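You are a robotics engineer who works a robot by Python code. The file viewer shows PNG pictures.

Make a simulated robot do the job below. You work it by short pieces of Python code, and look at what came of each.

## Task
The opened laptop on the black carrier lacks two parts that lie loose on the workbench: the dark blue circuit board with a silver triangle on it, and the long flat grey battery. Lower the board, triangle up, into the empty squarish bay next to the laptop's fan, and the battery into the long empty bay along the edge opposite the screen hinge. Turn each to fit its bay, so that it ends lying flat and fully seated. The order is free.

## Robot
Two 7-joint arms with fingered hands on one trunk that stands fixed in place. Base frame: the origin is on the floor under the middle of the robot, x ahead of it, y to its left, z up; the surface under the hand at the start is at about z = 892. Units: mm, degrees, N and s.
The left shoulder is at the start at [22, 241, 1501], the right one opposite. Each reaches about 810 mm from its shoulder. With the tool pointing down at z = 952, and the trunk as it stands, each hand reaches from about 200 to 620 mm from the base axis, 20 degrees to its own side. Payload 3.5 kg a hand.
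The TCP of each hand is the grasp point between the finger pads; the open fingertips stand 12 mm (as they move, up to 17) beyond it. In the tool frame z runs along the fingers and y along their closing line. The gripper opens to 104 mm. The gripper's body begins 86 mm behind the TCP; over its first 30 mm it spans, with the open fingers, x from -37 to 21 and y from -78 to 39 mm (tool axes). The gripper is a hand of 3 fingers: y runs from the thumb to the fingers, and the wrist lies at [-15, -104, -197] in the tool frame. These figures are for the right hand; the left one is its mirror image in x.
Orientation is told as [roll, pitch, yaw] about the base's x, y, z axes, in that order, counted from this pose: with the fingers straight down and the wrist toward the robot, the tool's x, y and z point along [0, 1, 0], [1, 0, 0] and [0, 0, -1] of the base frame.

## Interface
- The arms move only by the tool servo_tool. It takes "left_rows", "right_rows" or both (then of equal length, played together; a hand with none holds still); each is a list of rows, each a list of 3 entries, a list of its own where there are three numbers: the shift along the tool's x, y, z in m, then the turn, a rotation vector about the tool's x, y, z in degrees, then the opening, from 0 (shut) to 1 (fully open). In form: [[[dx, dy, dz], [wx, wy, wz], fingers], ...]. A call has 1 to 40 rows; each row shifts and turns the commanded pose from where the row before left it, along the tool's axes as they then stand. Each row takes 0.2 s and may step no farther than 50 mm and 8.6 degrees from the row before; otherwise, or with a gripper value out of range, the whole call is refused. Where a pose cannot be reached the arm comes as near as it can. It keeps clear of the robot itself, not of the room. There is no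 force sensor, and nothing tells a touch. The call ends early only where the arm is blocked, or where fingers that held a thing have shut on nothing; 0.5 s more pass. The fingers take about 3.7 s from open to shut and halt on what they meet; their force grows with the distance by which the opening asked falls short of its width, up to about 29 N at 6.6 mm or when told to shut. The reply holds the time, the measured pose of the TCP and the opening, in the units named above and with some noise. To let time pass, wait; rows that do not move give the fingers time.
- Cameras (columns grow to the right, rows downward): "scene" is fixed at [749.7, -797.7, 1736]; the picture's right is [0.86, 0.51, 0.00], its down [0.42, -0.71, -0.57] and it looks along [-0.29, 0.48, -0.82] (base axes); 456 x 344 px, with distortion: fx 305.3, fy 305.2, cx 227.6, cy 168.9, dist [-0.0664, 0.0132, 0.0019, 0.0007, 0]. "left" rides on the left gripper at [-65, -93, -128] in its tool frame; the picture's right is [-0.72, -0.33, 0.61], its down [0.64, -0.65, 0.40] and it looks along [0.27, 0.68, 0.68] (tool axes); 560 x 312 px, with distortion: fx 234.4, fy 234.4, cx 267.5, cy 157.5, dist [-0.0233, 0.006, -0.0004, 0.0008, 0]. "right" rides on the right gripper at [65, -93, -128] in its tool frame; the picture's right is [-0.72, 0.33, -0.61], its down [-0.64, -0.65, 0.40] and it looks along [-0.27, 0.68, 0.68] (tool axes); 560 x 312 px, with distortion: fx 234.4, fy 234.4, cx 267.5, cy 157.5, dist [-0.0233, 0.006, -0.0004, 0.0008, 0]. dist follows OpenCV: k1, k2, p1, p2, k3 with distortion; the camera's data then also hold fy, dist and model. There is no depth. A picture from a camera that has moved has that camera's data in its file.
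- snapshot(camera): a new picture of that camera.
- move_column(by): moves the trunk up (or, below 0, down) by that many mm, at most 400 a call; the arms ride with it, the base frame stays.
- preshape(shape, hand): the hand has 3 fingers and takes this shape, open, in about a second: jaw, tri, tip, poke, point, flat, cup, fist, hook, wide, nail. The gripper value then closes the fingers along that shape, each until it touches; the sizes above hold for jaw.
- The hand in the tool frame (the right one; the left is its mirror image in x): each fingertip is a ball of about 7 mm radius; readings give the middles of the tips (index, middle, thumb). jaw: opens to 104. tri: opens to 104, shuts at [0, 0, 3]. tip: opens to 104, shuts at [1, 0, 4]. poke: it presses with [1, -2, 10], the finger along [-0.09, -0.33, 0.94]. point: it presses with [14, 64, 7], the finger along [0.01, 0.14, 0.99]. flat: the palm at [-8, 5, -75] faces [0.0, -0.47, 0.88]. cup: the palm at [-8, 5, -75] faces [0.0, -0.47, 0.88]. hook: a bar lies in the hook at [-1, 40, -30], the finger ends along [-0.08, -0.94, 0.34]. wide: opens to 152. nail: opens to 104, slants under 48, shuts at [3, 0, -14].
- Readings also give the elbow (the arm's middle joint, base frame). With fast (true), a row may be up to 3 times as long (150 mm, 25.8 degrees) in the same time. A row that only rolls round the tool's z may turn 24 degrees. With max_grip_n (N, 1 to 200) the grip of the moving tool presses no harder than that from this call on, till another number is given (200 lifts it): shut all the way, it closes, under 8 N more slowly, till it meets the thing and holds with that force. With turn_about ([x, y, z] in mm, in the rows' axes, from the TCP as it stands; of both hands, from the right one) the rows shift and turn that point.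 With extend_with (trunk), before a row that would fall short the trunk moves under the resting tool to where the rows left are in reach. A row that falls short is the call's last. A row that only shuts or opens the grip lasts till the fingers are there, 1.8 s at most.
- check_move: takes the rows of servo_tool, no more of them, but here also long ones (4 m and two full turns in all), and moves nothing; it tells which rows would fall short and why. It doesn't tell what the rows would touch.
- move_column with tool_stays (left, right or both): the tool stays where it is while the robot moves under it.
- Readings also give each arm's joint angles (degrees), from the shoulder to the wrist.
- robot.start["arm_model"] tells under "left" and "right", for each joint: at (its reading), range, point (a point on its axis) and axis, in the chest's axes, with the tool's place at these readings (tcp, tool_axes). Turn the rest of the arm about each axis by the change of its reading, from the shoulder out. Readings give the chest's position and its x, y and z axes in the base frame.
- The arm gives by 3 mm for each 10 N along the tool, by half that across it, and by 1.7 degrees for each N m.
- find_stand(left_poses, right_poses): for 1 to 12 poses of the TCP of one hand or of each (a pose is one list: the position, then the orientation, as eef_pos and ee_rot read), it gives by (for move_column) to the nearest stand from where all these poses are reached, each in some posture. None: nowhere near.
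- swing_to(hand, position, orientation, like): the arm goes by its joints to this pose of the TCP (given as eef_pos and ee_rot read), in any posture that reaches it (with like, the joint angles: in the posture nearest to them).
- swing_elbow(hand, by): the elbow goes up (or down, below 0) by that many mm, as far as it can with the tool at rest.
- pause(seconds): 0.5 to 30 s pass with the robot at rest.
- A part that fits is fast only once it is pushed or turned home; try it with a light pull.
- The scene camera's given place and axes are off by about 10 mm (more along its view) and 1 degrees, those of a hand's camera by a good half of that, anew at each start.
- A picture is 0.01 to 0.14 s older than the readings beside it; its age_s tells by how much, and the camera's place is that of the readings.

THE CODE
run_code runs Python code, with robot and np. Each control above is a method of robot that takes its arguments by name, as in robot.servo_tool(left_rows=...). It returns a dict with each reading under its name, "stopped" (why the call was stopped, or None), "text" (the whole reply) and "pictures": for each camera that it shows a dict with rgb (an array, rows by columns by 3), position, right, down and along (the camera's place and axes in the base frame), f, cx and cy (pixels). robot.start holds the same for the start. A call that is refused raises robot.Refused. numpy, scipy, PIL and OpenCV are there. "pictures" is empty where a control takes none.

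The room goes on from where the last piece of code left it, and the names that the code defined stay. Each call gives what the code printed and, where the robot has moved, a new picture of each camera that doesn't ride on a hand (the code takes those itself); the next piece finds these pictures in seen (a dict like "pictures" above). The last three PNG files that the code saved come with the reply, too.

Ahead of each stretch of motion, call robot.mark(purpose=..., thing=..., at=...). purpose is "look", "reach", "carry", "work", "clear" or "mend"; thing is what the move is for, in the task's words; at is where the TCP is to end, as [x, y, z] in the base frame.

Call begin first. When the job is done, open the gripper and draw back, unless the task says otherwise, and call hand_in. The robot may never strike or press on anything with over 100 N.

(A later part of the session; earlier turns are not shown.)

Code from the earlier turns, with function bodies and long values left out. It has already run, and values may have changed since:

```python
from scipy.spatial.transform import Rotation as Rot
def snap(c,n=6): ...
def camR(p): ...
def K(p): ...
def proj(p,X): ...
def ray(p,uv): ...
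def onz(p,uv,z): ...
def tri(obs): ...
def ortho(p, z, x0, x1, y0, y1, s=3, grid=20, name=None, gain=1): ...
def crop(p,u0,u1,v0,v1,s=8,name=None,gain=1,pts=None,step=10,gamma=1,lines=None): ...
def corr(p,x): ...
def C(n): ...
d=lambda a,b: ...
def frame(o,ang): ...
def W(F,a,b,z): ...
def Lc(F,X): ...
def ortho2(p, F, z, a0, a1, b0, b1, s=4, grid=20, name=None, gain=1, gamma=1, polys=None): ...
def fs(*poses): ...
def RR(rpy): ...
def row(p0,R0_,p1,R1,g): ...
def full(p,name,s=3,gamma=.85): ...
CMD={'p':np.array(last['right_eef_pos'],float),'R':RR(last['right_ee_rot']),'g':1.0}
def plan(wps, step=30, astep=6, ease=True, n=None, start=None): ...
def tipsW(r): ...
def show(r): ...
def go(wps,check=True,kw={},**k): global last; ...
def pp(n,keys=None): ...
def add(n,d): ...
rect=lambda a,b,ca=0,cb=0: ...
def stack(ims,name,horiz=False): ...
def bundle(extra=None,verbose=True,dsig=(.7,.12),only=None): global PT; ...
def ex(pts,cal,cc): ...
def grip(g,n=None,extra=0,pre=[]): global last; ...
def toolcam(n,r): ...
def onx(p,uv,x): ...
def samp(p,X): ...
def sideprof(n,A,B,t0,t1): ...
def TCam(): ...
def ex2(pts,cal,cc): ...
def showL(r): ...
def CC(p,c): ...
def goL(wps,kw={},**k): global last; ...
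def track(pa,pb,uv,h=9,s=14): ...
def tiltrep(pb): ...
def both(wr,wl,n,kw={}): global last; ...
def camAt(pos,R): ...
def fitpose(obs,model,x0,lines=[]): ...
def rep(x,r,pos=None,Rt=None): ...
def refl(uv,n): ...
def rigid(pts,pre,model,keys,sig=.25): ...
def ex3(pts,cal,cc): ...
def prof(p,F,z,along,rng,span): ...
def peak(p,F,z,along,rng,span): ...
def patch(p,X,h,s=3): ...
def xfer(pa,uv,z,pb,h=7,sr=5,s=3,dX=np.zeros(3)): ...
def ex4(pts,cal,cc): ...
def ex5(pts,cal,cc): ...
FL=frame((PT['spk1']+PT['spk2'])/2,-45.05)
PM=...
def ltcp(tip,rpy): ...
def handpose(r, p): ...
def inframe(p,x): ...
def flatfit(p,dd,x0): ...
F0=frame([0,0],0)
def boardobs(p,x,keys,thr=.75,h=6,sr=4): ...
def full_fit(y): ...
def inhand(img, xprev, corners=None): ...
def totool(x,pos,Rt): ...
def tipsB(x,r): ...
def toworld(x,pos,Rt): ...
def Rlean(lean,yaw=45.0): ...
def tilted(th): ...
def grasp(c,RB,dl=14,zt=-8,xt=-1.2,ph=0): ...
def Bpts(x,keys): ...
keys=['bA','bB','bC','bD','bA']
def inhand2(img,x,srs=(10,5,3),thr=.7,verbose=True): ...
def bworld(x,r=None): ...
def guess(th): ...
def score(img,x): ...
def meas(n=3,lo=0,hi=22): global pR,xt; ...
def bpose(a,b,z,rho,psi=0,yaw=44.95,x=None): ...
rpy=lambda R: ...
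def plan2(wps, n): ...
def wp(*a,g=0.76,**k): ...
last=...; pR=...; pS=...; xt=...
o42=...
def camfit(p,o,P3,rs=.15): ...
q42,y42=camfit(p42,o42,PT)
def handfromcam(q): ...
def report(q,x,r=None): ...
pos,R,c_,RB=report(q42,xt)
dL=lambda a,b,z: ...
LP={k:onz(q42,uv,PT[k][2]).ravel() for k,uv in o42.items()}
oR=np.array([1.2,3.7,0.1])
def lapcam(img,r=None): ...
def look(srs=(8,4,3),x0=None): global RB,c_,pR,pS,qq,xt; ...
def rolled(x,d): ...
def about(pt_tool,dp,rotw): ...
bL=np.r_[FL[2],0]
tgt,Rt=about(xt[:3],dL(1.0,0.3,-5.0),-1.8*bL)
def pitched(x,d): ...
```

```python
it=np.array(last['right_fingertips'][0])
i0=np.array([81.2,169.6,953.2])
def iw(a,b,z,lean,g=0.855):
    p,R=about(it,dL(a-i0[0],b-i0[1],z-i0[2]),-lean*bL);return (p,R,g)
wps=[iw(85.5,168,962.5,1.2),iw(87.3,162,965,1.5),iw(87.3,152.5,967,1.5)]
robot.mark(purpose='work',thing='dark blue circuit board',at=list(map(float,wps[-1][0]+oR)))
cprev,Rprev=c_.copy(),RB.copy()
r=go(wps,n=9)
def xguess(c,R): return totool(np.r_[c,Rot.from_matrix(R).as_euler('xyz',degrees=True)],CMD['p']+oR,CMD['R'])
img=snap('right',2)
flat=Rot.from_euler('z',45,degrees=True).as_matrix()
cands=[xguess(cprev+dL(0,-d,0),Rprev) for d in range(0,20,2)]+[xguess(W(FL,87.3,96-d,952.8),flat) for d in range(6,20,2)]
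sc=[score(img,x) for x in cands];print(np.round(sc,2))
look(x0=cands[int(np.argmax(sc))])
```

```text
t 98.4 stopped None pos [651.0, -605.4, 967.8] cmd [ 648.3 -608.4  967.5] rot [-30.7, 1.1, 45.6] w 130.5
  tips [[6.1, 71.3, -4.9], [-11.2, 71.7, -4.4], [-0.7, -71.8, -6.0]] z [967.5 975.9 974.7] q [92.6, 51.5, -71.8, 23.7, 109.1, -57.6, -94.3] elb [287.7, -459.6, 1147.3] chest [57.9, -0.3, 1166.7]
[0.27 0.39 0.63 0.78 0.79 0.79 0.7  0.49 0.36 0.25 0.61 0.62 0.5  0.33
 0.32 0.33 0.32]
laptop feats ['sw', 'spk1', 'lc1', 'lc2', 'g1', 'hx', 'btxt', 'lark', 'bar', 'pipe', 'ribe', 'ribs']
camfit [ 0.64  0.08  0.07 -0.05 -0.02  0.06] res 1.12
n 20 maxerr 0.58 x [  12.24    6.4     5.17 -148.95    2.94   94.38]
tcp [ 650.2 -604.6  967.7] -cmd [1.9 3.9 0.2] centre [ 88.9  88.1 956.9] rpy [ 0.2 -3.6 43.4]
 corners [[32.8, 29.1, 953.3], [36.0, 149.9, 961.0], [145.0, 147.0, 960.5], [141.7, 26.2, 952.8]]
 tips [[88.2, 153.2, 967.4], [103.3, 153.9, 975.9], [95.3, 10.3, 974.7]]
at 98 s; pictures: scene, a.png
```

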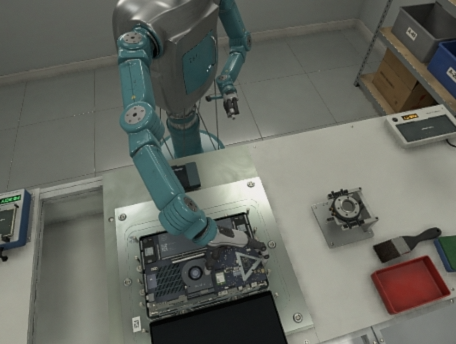

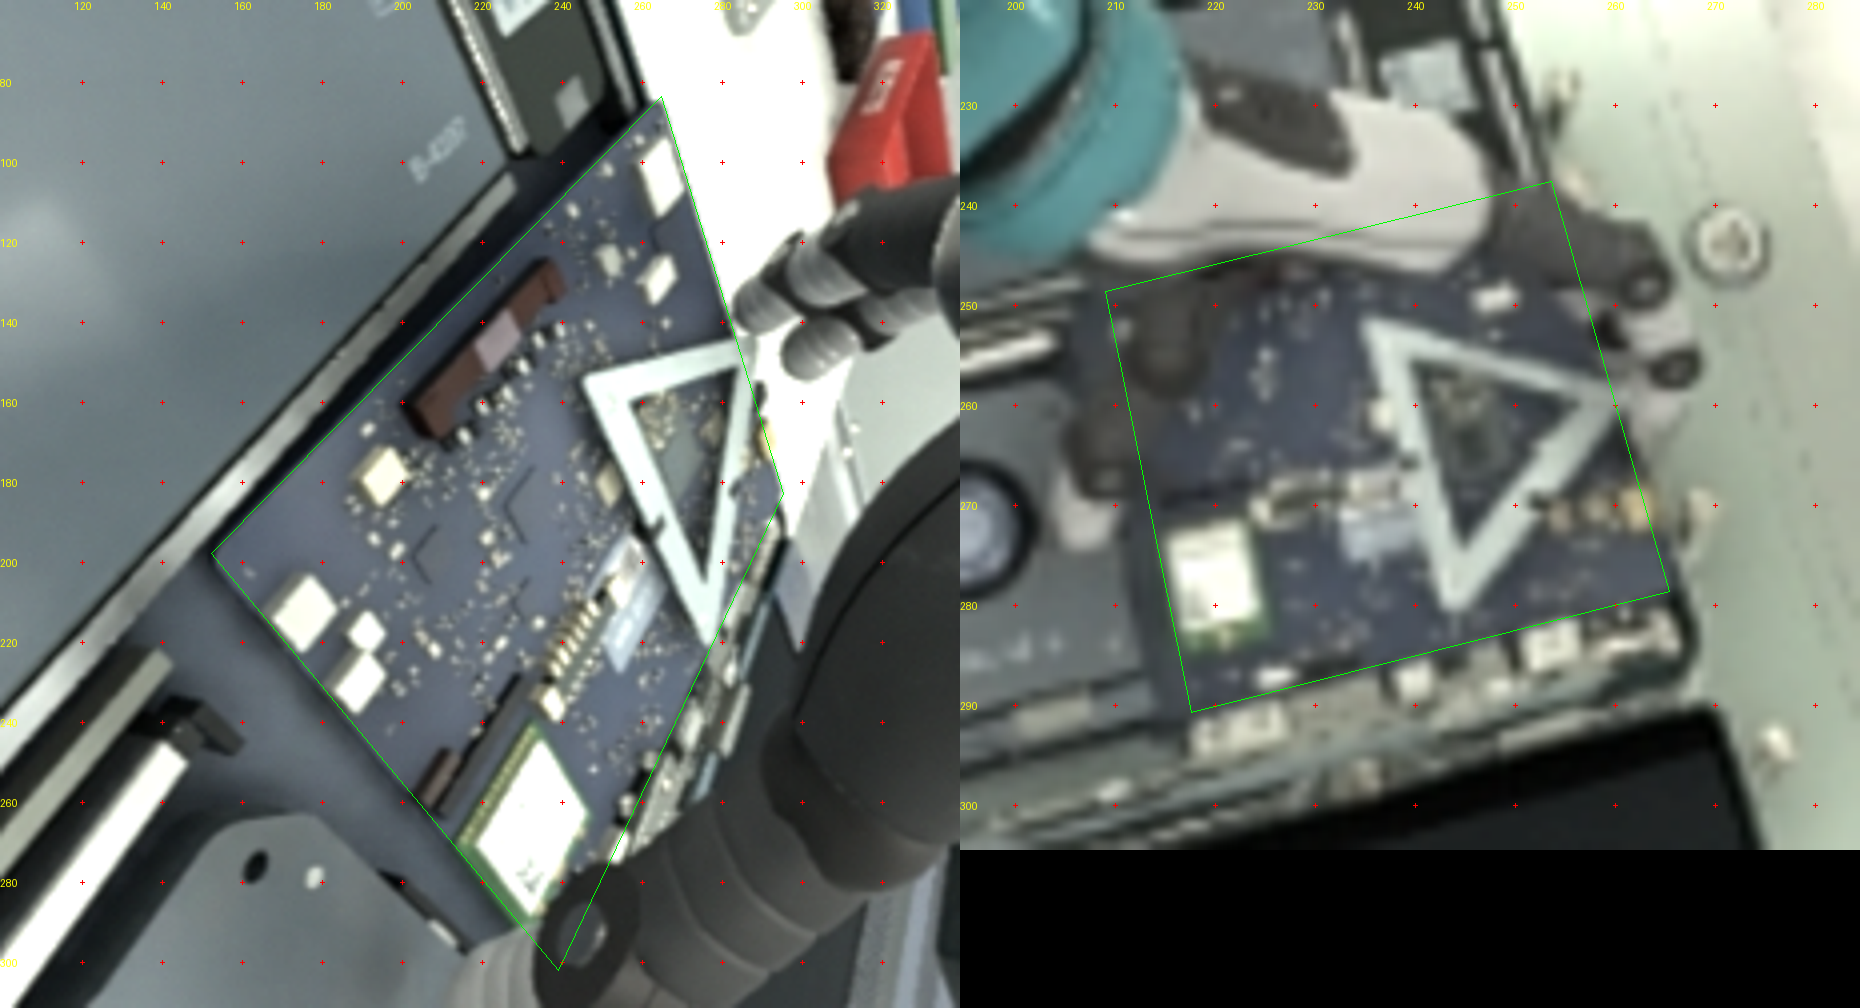

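```python
def relook(ds=range(0,10,2)):
    img=snap('right',2)
    l=Lc(FL,c_)
    cands=[xguess(c_+dL(da,-d,0),RB) for d in ds for da in (0,-2)]+[xguess(W(FL,87.3,l[1]-d,952.8),flat) for d in ds]
    sc=[score(img,x) for x in cands];print(np.round(sc,2))
    look(x0=cands[int(np.argmax(sc))])
tgt=CMD['p']+dL(-3.8,-1.3,-0.3)
robot.mark(purpose='work',thing='dark blue circuit board',at=list(map(float,tgt+oR)))
r=go([(tgt,CMD['R'],0.855)],n=3)
relook()
```

```text
t 99.2 stopped None pos [646.8, -606.0, 968.0] cmd [ 644.7 -606.7  967.2] rot [-30.6, 1.1, 45.5] w 130.5
  tips [[6.1, 71.3, -4.9], [-11.2, 71.7, -4.4], [-0.7, -71.8, -6.0]] z [967.7 976.1 974.9] q [91.5, 54.4, -72.2, 29.6, 108.6, -56.4, -91.0] elb [277.8, -471.0, 1147.4] chest [58.1, -0.2, 1166.7]
[0.81 0.79 0.82 0.78 0.82 0.79 0.58 0.52 0.41 0.34 0.62 0.54 0.36 0.31
 0.32]
laptop feats ['sw', 'spk1', 'lc1', 'lc2', 'g1', 'hx', 'btxt', 'lark', 'bar', 'pipe', 'ribe', 'ribs']
camfit [ 0.35 -0.02  0.12 -0.08 -0.01  0.1 ] res 0.91
n 20 maxerr 0.67 x [   8.85    7.2     6.85 -149.06    3.     94.36]
tcp [ 646.3 -602.8  967.5] -cmd [1.6 3.8 0.3] centre [ 88.7  87.4 956.9] rpy [ 0.2 -3.7 43.4]
 corners [[32.5, 28.5, 953.3], [35.9, 149.3, 961.0], [144.8, 146.3, 960.6], [141.5, 25.5, 952.9]]
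 tips [[84.3, 151.7, 967.2], [99.4, 152.4, 975.6], [91.2, 8.7, 974.4]]
at 99 s; pictures: scene, a.png
```

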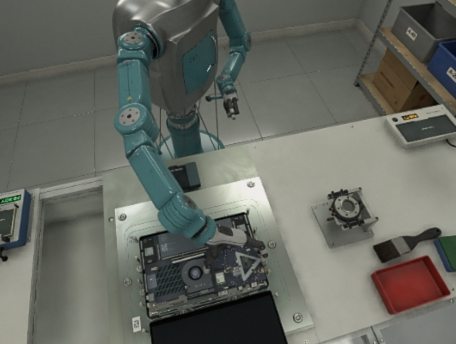

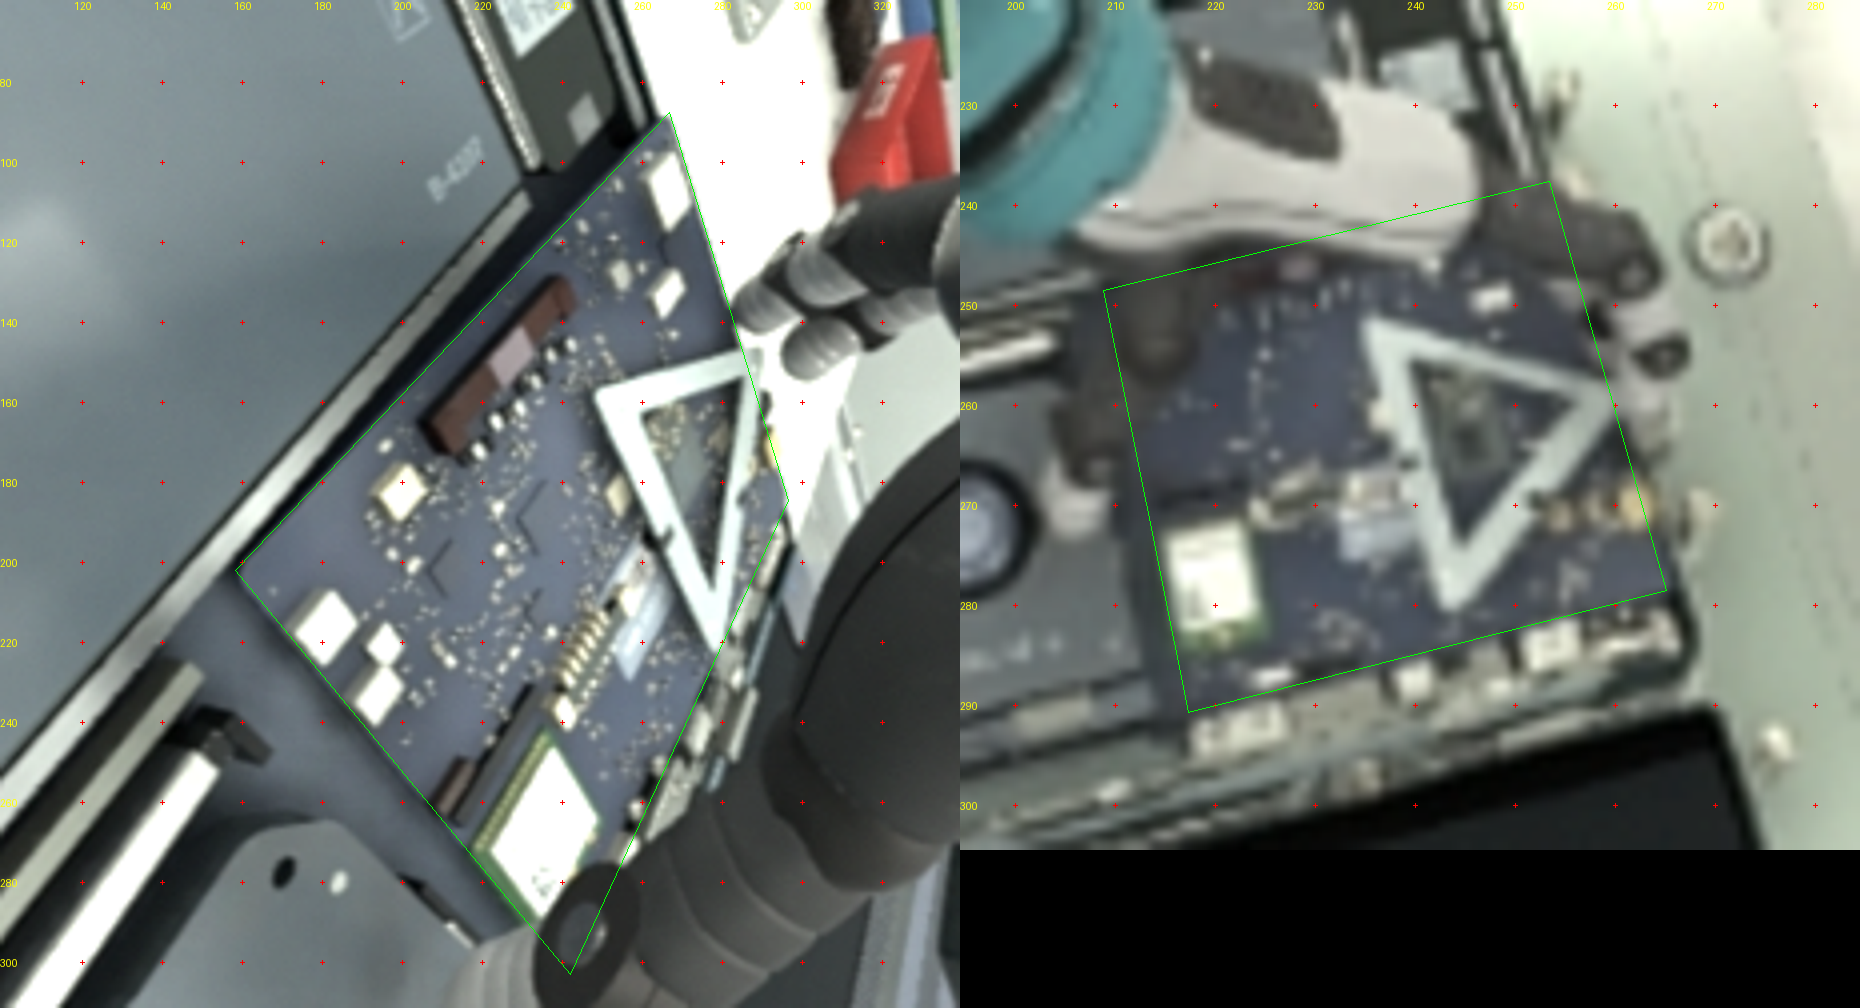

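```python
i0=np.array([84.3,151.7,967.2])
wps=[iw(76,154.5,967.4,0),iw(59,155,966.4,0),iw(56,148.4,966.0,0)]
robot.mark(purpose='work',thing='dark blue circuit board',at=list(map(float,wps[-1][0]+oR)))
rows,e1=plan(wps[:2],n=3);rows2,end=plan(wps[2:],n=4,start=e1)
r=robot.servo_tool(right_rows=rows+rows2);last=r
if not r['stopped']: CMD.update(end)
else: print(r['text'])
show(r);relook()
```

```text
t 100.9 stopped None pos [623.9, -588.5, 966.2] cmd [ 622.4 -589.   966. ] rot [-30.6, 1.0, 45.6] w 130.5
  tips [[6.1, 71.3, -4.9], [-11.2, 71.7, -4.4], [-0.7, -71.8, -6.0]] z [966.1 974.4 973. ] q [87.9, 65.2, -73.8, 51.9, 105.6, -51.1, -78.3] elb [226.3, -503.1, 1140.4] chest [58.0, -0.2, 1166.7]
[0.68 0.65 0.8  0.75 0.81 0.77 0.82 0.78 0.69 0.66 0.58 0.59 0.56 0.39
 0.32]
laptop feats ['sw', 'sc', 'sb', 'spk1', 'lc1', 'lc2', 'g1', 'hx', 'lark', 'bar', 'pipe', 'ribs']
camfit [-0.25 -0.21  0.06 -0.14  0.03  0.09] res 1.29
n 19 maxerr 0.91 x [ -15.37    7.68   20.41 -149.3     2.95   92.99]
tcp [ 623.3 -585.4  966.1] -cmd [0.9 3.5 0.1] centre [ 87.8  84.3 956.3] rpy [-0.  -2.9 44.6]
 corners [[33.0, 24.1, 953.1], [33.7, 145.0, 959.4], [142.7, 144.4, 959.4], [142.0, 23.5, 953.2]]
 tips [[55.6, 147.7, 965.8], [70.8, 148.4, 974.2], [62.8, 4.8, 973.1]]
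at 101 s; pictures: scene, a.png
```

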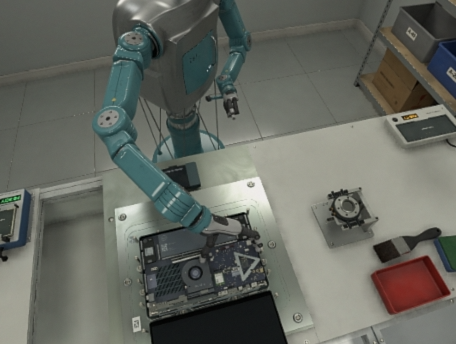

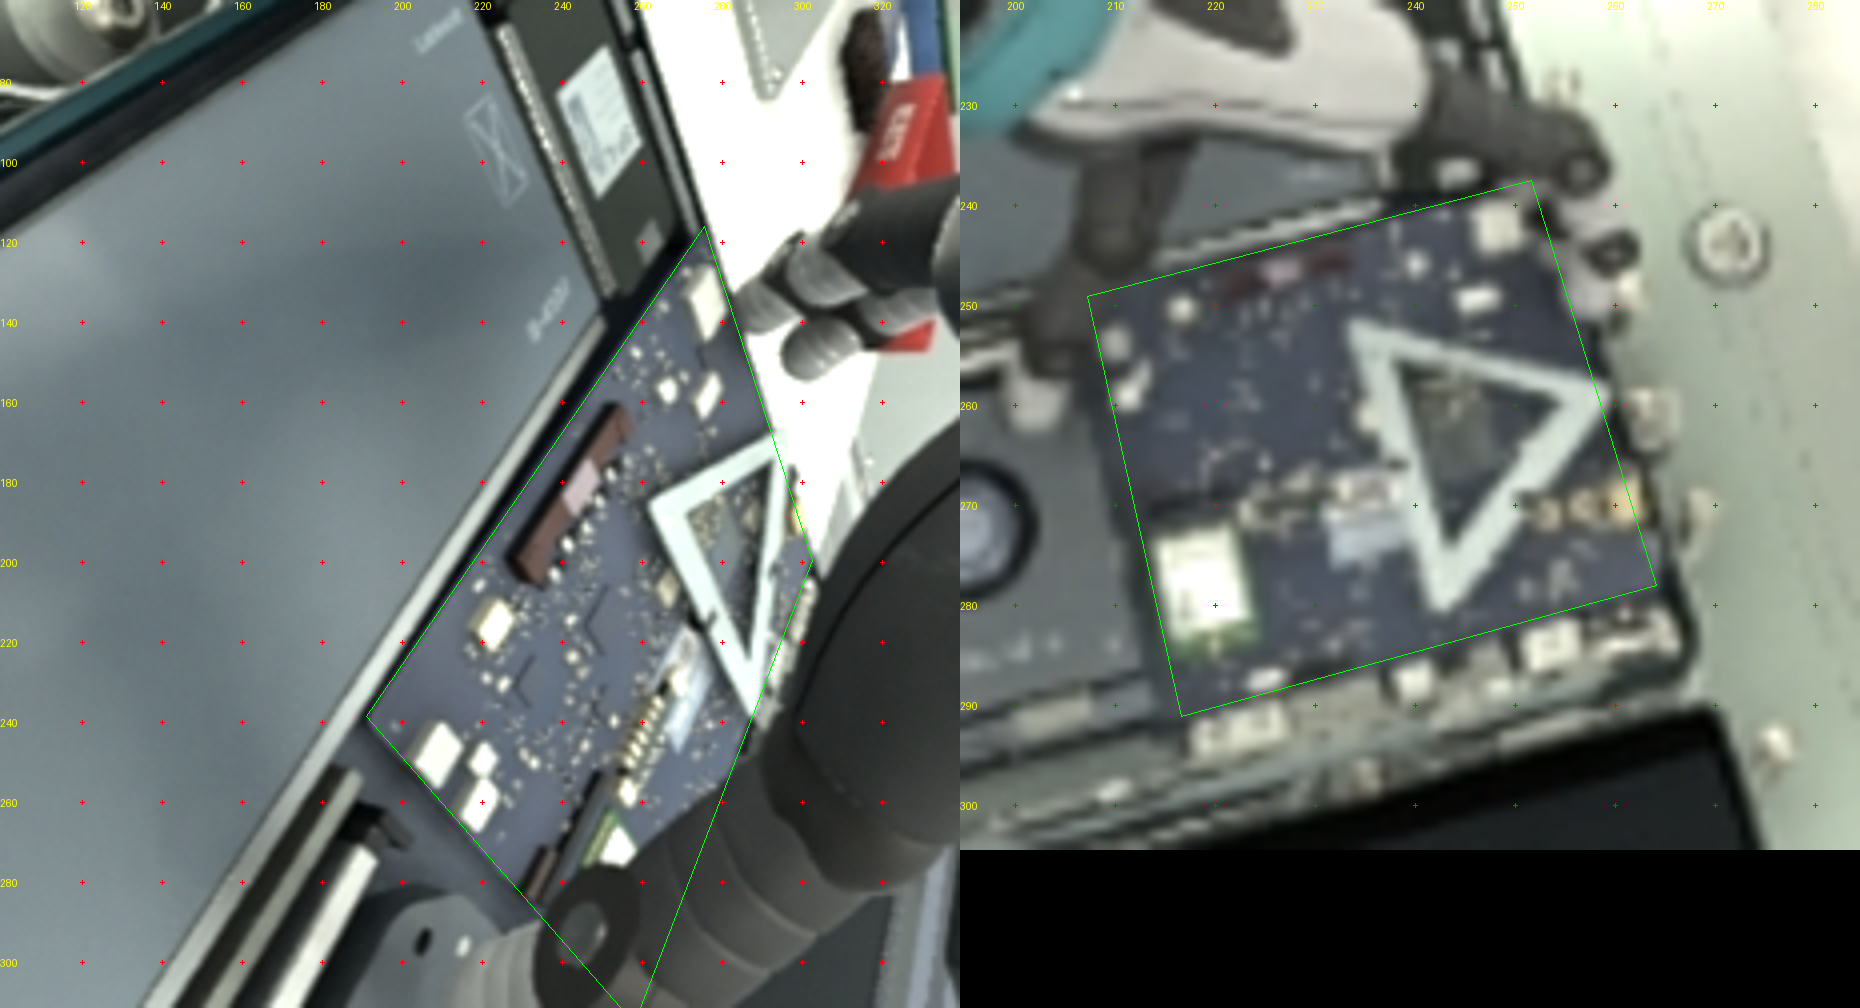

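```python
i0=np.array([55.6,147.7,965.8])
wps=[iw(62,149.3,966.6,0),iw(77,149.0,966.2,0),iw(77,144.6,964.3,0)]
robot.mark(purpose='work',thing='dark blue circuit board',at=list(map(float,wps[-1][0]+oR)))
rows,e1=plan(wps[:2],n=3);rows2,end=plan(wps[2:],n=4,start=e1)
r=robot.servo_tool(right_rows=rows+rows2);last=r
if not r['stopped']: CMD.update(end)
else: print(r['text'])
show(r);relook()
```

```text
t 102.5 stopped None pos [638.2, -605.0, 965.2] cmd [ 635.3 -606.3  964.5] rot [-30.7, 1.0, 45.6] w 130.6
  tips [[6.3, 72.0, -6.1], [-11.2, 71.7, -4.4], [-0.7, -71.8, -6.0]] z [966.  973.4 972. ] q [89.3, 58.4, -71.3, 36.9, 107.6, -54.9, -87.7] elb [258.5, -481.7, 1137.4] chest [58.1, -0.1, 1166.7]
[0.79 0.81 0.79 0.81 0.8  0.82 0.8  0.82 0.52 0.53 0.68 0.67 0.6  0.35
 0.29]
laptop feats ['sw', 'sb', 'spk1', 'lc1', 'lc2', 'g1', 'hx', 'btxt', 'lark', 'bar', 'pipe', 'ribe', 'ribs']
camfit [ 0.69  0.23  0.15 -0.05 -0.01  0.05] res 1.2
n 20 maxerr 0.92 x [   2.46    8.35    8.6  -149.24    2.96   92.7 ]
tcp [ 637.2 -602.3  964.8] -cmd [1.9 4.  0.3] centre [ 88.3  82.6 956. ] rpy [-0.  -2.9 44.8]
 corners [[33.6, 22.2, 952.9], [33.9, 143.2, 959.0], [142.9, 143.0, 959.1], [142.6, 22.0, 953.0]]
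 tips [[76.7, 146.3, 965.5], [92.6, 146.3, 973.0], [84.5, 2.7, 971.6]]
at 103 s; pictures: scene, a.png
```

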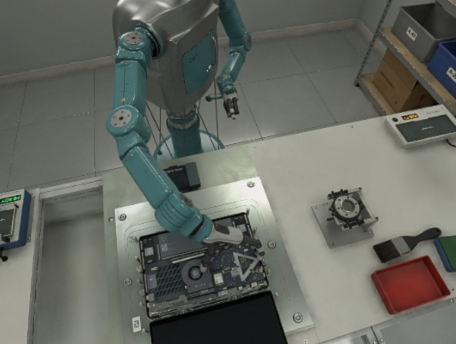

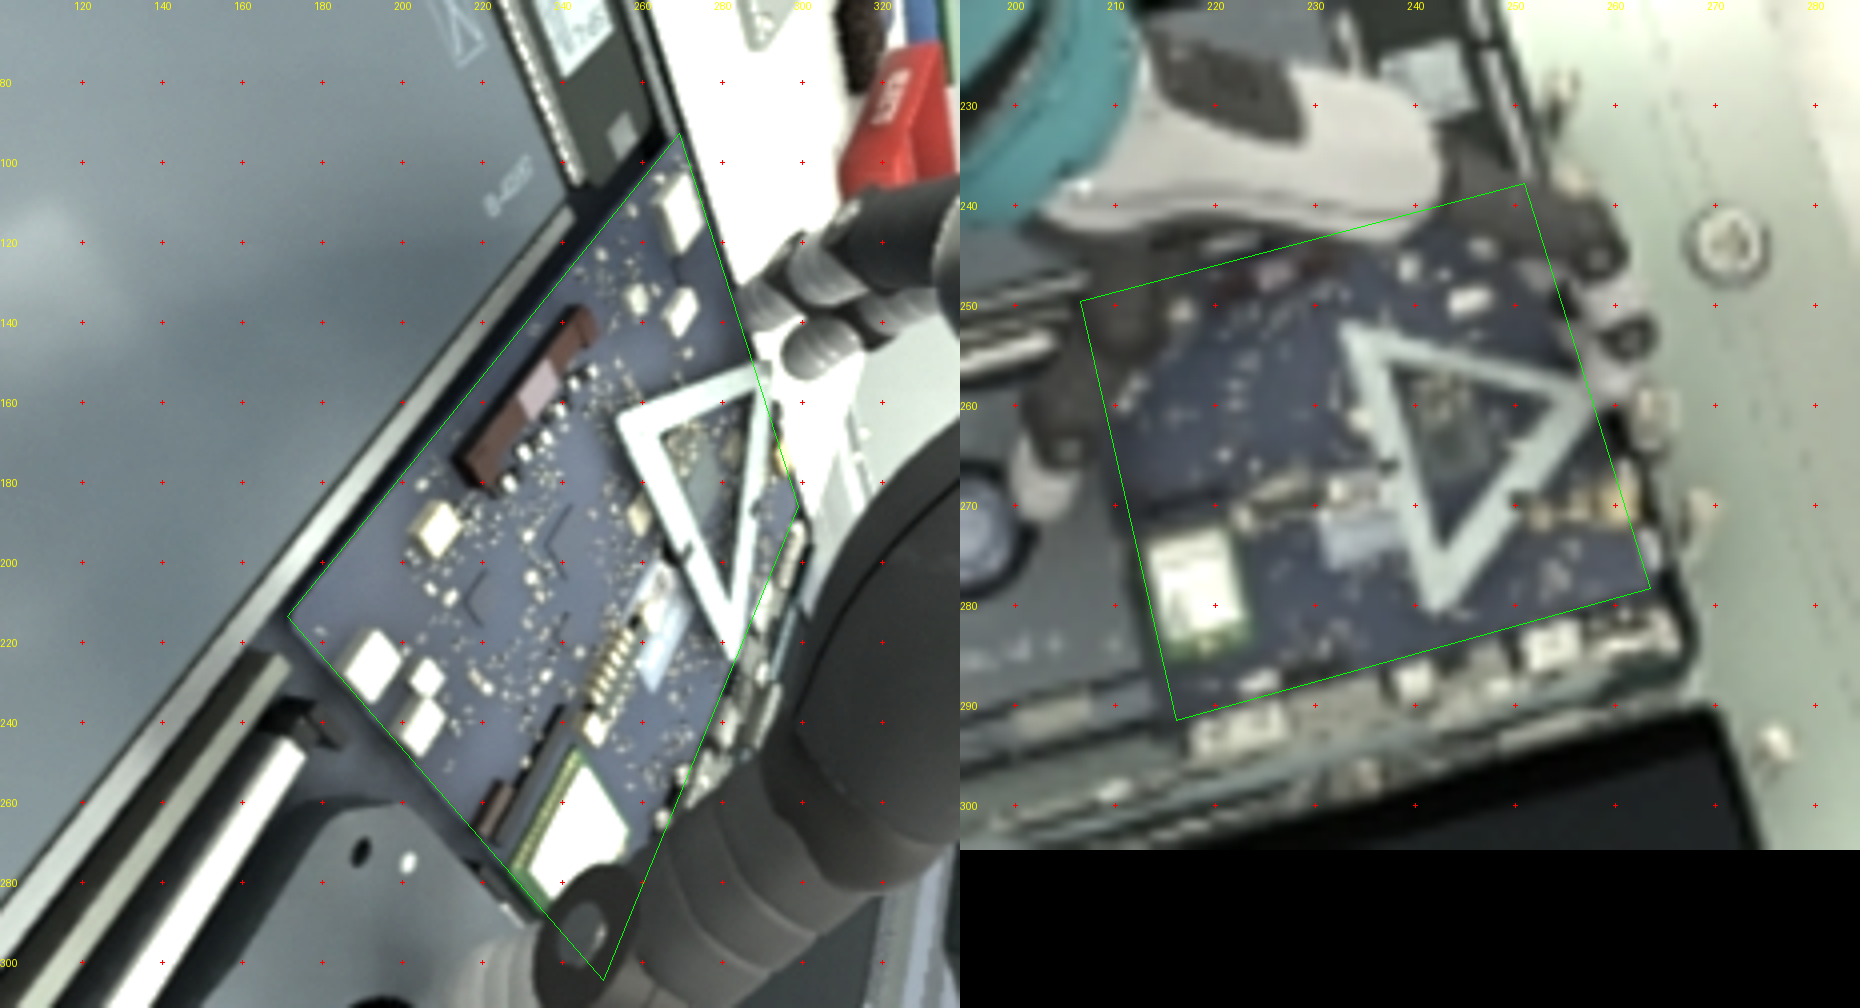

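```python
tgt=CMD['p']+dL(-0.6,-2.6,-0.2)
robot.mark(purpose='work',thing='dark blue circuit board',at=list(map(float,tgt+oR)))
r=go([(tgt,CMD['R'],0.855)],n=3)
relook()
```

```text
t 103.6 stopped None pos [634.0, -607.2, 965.9] cmd [ 633.  -607.7  964.3] rot [-30.5, 0.8, 45.5] w 130.0
  tips [[6.3, 72.0, -6.1], [-11.2, 71.7, -4.4], [-0.7, -71.8, -6.0]] z [967.  974.4 972.4] q [89.0, 59.2, -71.2, 37.9, 107.7, -54.8, -87.4] elb [255.7, -486.0, 1141.8] chest [58.0, -0.1, 1166.7]
[0.48 0.46 0.57 0.57 0.56 0.61 0.56 0.65 0.47 0.57 0.8  0.83 0.83 0.79
 0.52]
laptop feats ['sw', 'sb', 'spk1', 'lc1', 'lc2', 'g1', 'hx', 'btxt', 'lark', 'bar', 'pipe', 'ribe', 'ribs']
camfit [ 0.16 -0.05  0.22 -0.14  0.02  0.11] res 1.39
n 20 maxerr 0.91 x [   3.79   10.02   12.17 -149.38    0.36   90.38]
tcp [ 634.4 -604.   964.6] -cmd [1.4 3.8 0.3] centre [ 88.1  81.1 952.1] rpy [ 0.   0.4 45.5]
 corners [[34.1, 20.0, 952.5], [33.0, 141.1, 951.7], [142.0, 142.1, 951.6], [143.1, 21.0, 952.4]]
 tips [[75.9, 143.1, 965.5], [91.8, 143.2, 973.0], [83.6, -0.5, 971.3]]
at 104 s; pictures: scene, a.png
```

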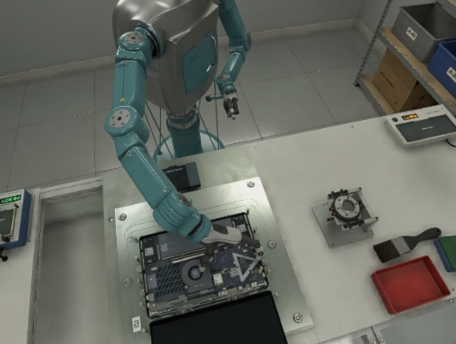

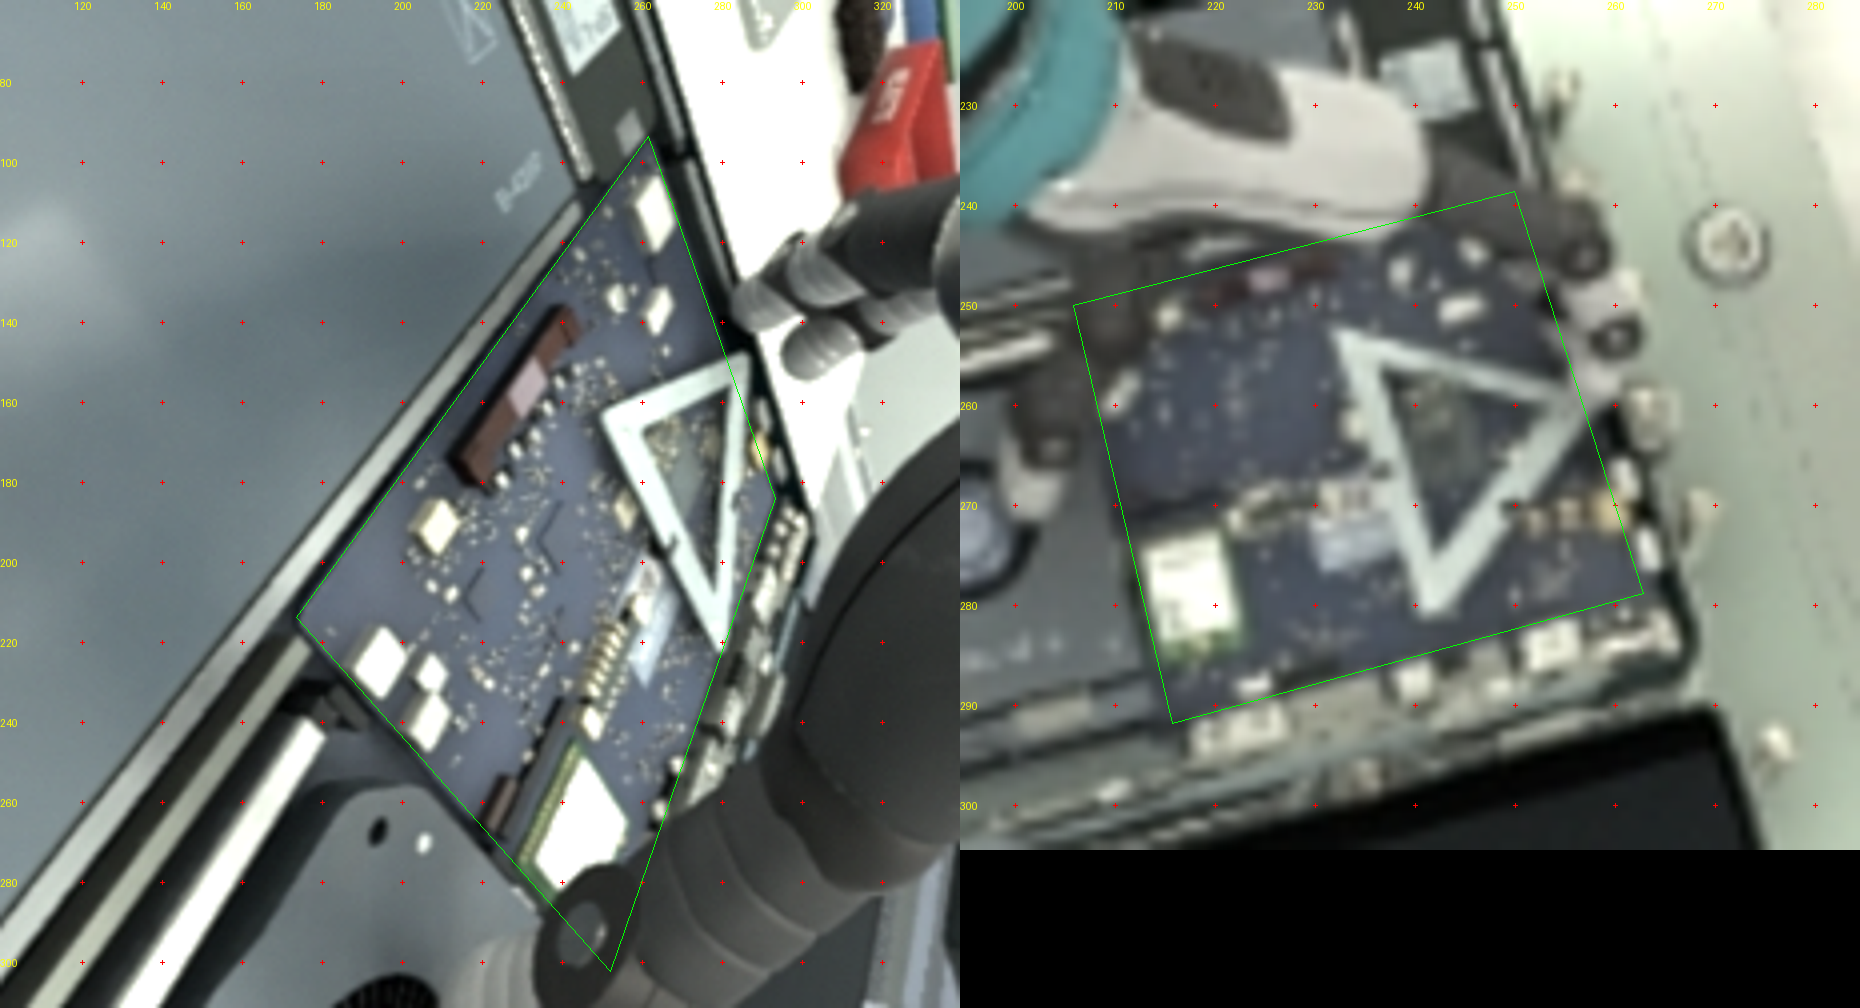

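```python
pR=snap('right',8);qq=dict(qq,rgb=pR['rgb'])
yb=Rot.from_matrix(RB).as_euler('xyz',degrees=True)[2]
FB2=frame(c_,yb)
qb=inframe(TCam()|{'rgb':pR['rgb']},xt)
A=ortho2(qb,F0,0,-90,10,-70,70,6,10,None,gain=1.2)
B=ortho2(qb,F0,3.3,-90,10,-70,70,6,10,None,gain=1.2)
stack([A,B],'a.png')
full(pR,'b.png',3)
# the board as it first lay
xs=np.array([PT[k] for k in['bA','bB','bC','bD']]);cen=xs.mean(0);d=(xs[1]+xs[2]-xs[0]-xs[3]);F1=frame(cen,np.degrees(np.arctan2(d[1],d[0])))
ims=[]
for n in ['S0','R0','R1','R2']:
    try: ims.append(ortho2(C(n),F1,896.5,-70,10,-60,60,4,10,None,gain=1.3))
    except Exception as e: print(n,e)
stack(ims,'c.png',True)
```

```text
at 104 s; pictures: a.png, b.png, c.png
```

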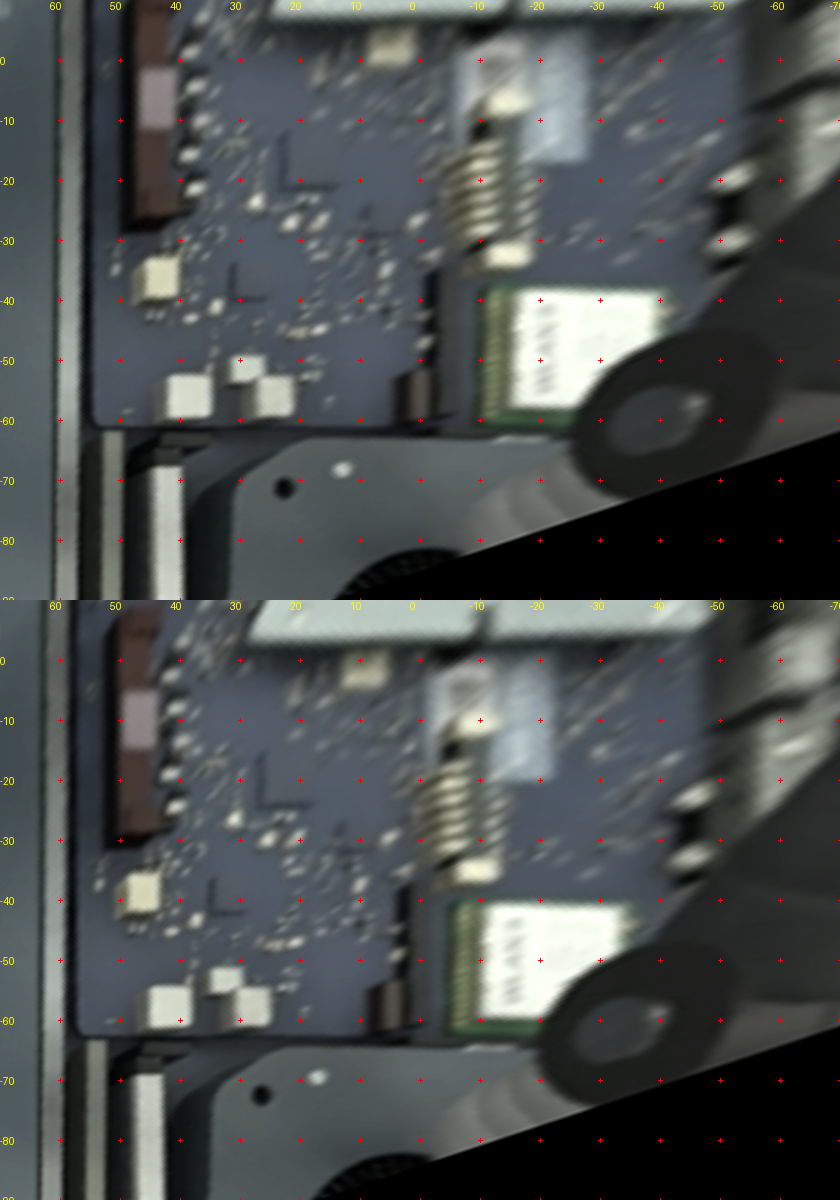

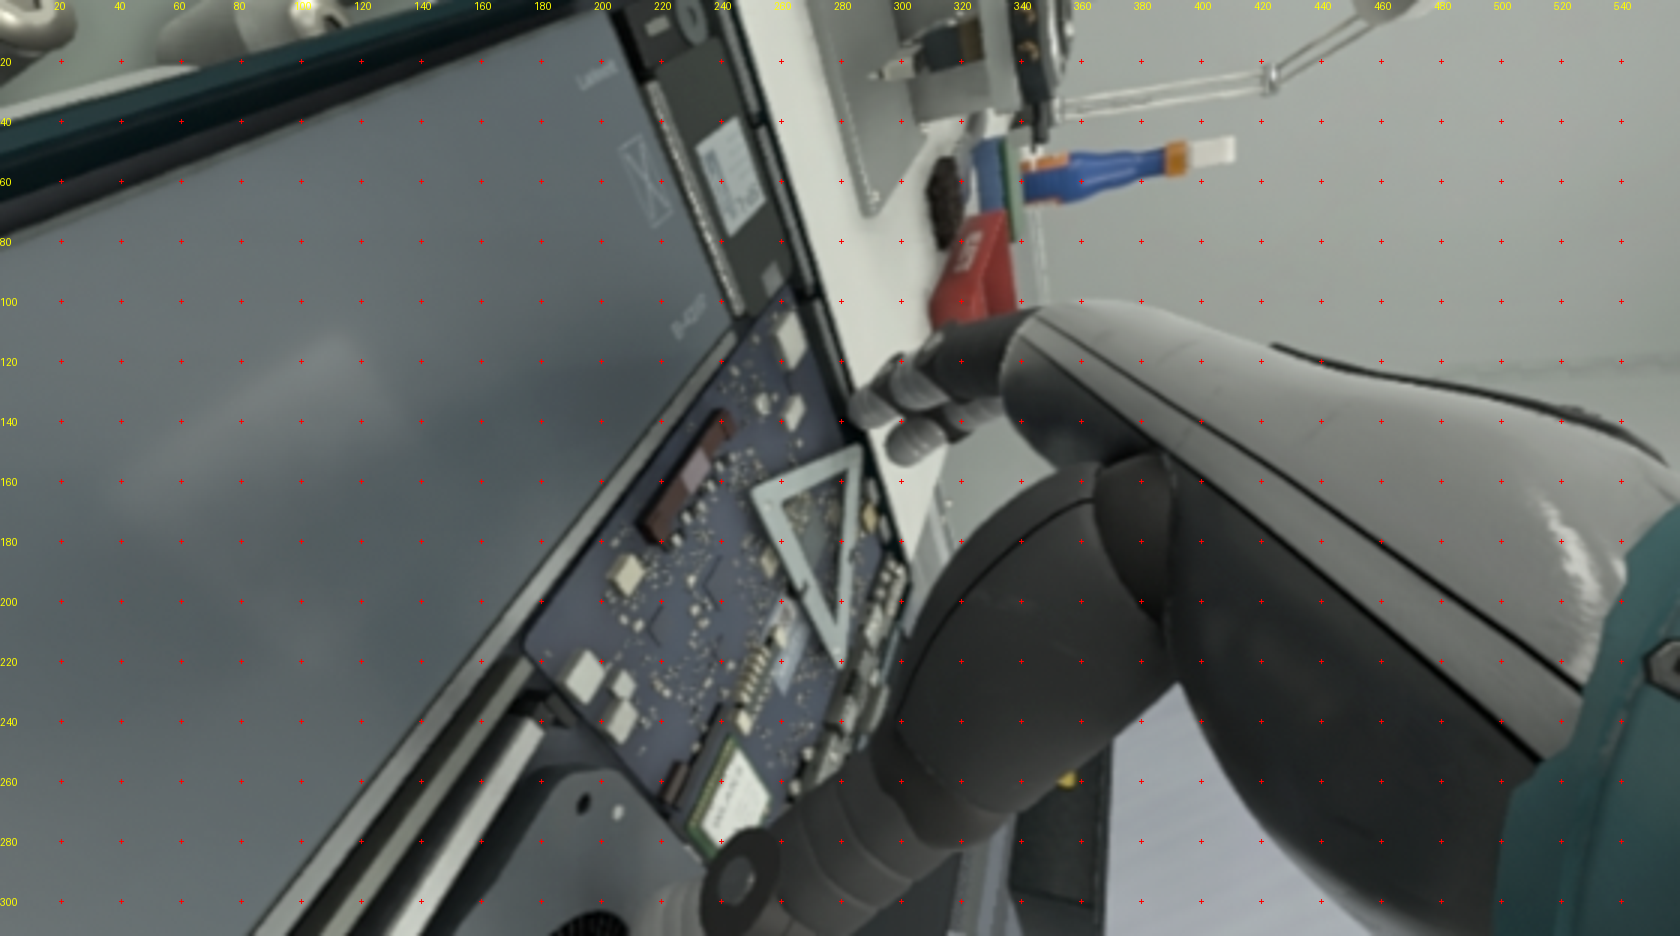

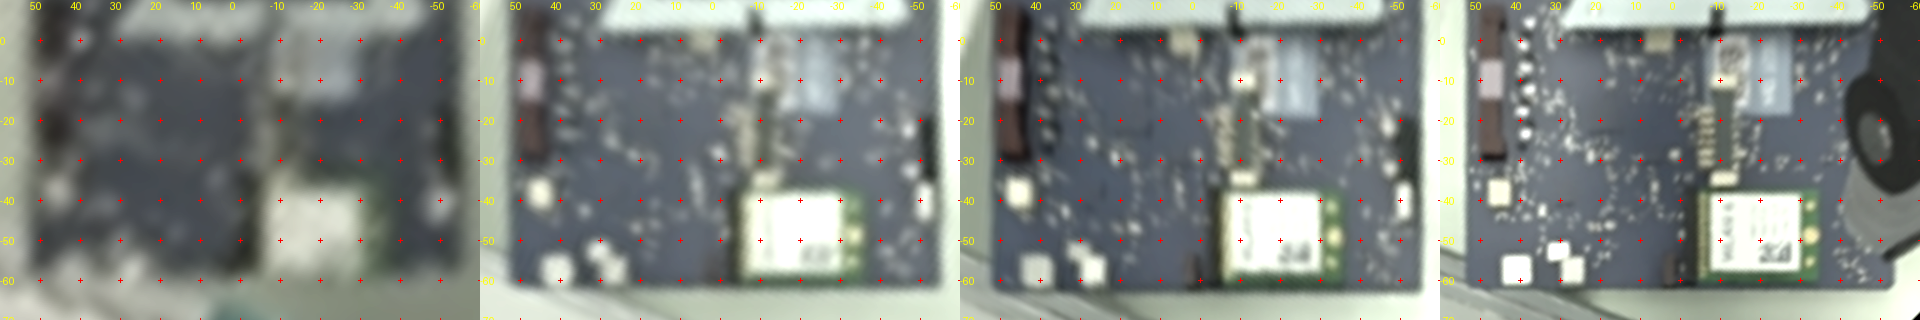

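```python
pS=snap('scene',10);qs=CC(pS,'scene')
A=ortho2(qs,FL,955.8,70,160,0,80,8,10,None,gain=1.1)
B=ortho2(qq,FL,955.8,70,160,0,80,8,10,None,gain=1.1)
stack([A,B],'a.png',True)
th=np.array([0,-57.8,2.1])
oR=np.array([1.4,3.8,0.2])
def tw(a,b,z,o,g=0.665):
    R=RR(o);return (W(FL,a,b,z)-R@th-oR,R,g)
for o in [[-25,-12,25],[-22,-12,15],[-20,-12,5]]:
    wps=[(CMD['p']+dL(0,0,10),CMD['R'],0.84),tw(130,31,978,o),tw(138,32.3,970,o),tw(138,32.3,961.3,o)]
    rows,e=plan(wps,n=12);print(o,robot.check_move(right_rows=rows)['text'][:160])
    print([np.round(Lc(FL,e['p']+oR+e['R']@np.array(t))).tolist() for t in [(6.4,56.5,3.8),(-10,56.4,3.7),(65,-93,-128),(-15,-104,-197)]],np.linalg.norm(e['p']+e['R']@np.array([-15,-104,-197])-[58,-241,1167]))
print(np.linalg.norm(CMD['p']+CMD['R']@np.array([-15,-104,-197])-[58,-241,1167]))
```

```text
[-25, -12, 25] right hand would fall short: row 8, 9, 10, 11 (row 8: the arm is stretched; short by 10.0 mm and 3.0 degrees; the last pose is in reach with the trunk moved by 
[[172.0, 140.0, 981.0], [185.0, 133.0, 988.0], [13.0, 21.0, 1042.0], [43.0, -23.0, 1134.0]] 626.7477394240608
[-22, -12, 15] right hand would fall short: row 8, 9, 10, 11 (row 8: the arm is stretched; short by 9.0 mm and 2.0 degrees; the last pose is in reach with the trunk moved by -
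[[190.0, 133.0, 981.0], [202.0, 124.0, 987.0], [16.0, 40.0, 1048.0], [43.0, -11.0, 1138.0]] 627.8102618546317
[-20, -12, 5] right hand would fall short: row 9, 10, 11 (row 9: the arm is stretched; short by 13.0 mm and 5.0 degrees; the last pose is in reach with the trunk moved by -15
[[206.0, 122.0, 981.0], [217.0, 111.0, 987.0], [22.0, 58.0, 1052.0], [42.0, 2.0, 1140.0]] 627.9701256164155
581.6595327558302
at 104 s; pictures: scene, a.png
```

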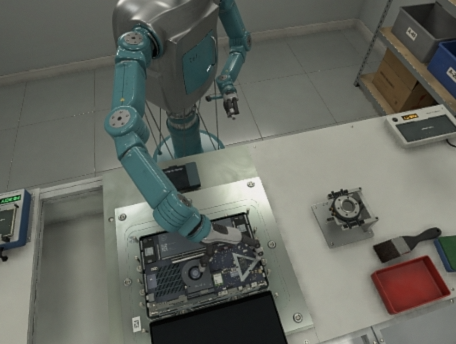

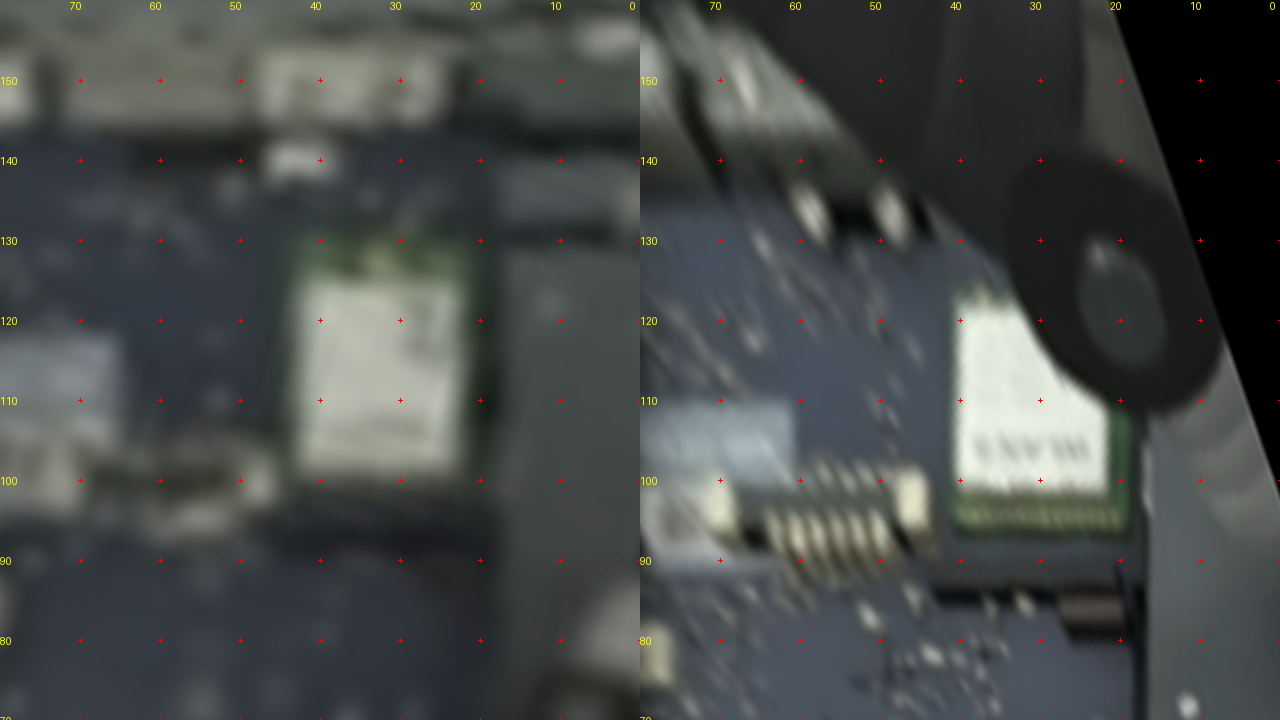

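```python
tips3=np.array([(6.1,71.3,-4.9),(-11.2,71.7,-4.4),(-0.7,-71.8,-6.0)])
tips2=np.array([(6.4,56.5,3.8),(-10.1,56.4,3.7),(0,-57.8,2.1)])
def fw(a,b,z,o,g=0.665,tp=tips2):
    R=RR(o);return (W(FL,a,b,z)-R@tp[0]-oR,R,g)
for o in [[-30,4,15],[-30,4,5],[-28,4,-5],[-25,4,-15],[-25,4,-30],[-25,4,-45],[-35,4,10]]:
    wps=[(CMD['p']+dL(0,0,10),CMD['R'],0.84),fw(130,40,978,o),fw(138,32,970,o),fw(138,32,961.3,o)]
    rows,e=plan(wps,n=16);print(o,robot.check_move(right_rows=rows)['text'][:160].split('\n')[0])
    print('   ',[np.round(Lc(FL,e['p']+oR+e['R']@np.array(t))).tolist() for t in [tips2[1],tips2[2],(65,-93,-128),(-15,-104,-197)]],np.linalg.norm(e['p']+e['R']@np.array([-15,-104,-197])-[58,-241,1167]))
```

```text
[-30, 4, 15] every row is in reach
    [[151.0, 25.0, 970.0], [85.0, -69.0, 974.0], [-35.0, -34.0, 1056.0], [-6.0, -55.0, 1157.0]] 574.6145543206945
[-30, 4, 5] every row is in reach
    [[149.0, 23.0, 970.0], [69.0, -58.0, 974.0], [-43.0, -3.0, 1056.0], [-19.0, -28.0, 1157.0]] 563.413568544868
[-28, 4, -5] every row is in reach
    [[148.0, 21.0, 969.0], [54.0, -45.0, 974.0], [-45.0, 27.0, 1060.0], [-23.0, -5.0, 1159.0]] 562.1280407593837
[-25, 4, -15] every row is in reach
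    [[146.0, 19.0, 968.0], [42.0, -29.0, 974.0], [-40.0, 55.0, 1066.0], [-22.0, 15.0, 1163.0]] 566.2061565177795
[-25, 4, -30] every row is in reach
    [[142.0, 18.0, 968.0], [29.0, -2.0, 974.0], [-28.0, 100.0, 1066.0], [-21.0, 57.0, 1163.0]] 575.5572201747513
[-25, 4, -45] every row is in reach
    [[138.0, 17.0, 968.0], [24.0, 27.0, 974.0], [-5.0, 141.0, 1066.0], [-9.0, 97.0, 1163.0]] 597.5935042279078
[-35, 4, 10] every row is in reach
    [[149.0, 25.0, 971.0], [76.0, -64.0, 974.0], [-46.0, -15.0, 1046.0], [-27.0, -33.0, 1149.0]] 555.851452631133
at 104 s; pictures: scene
```

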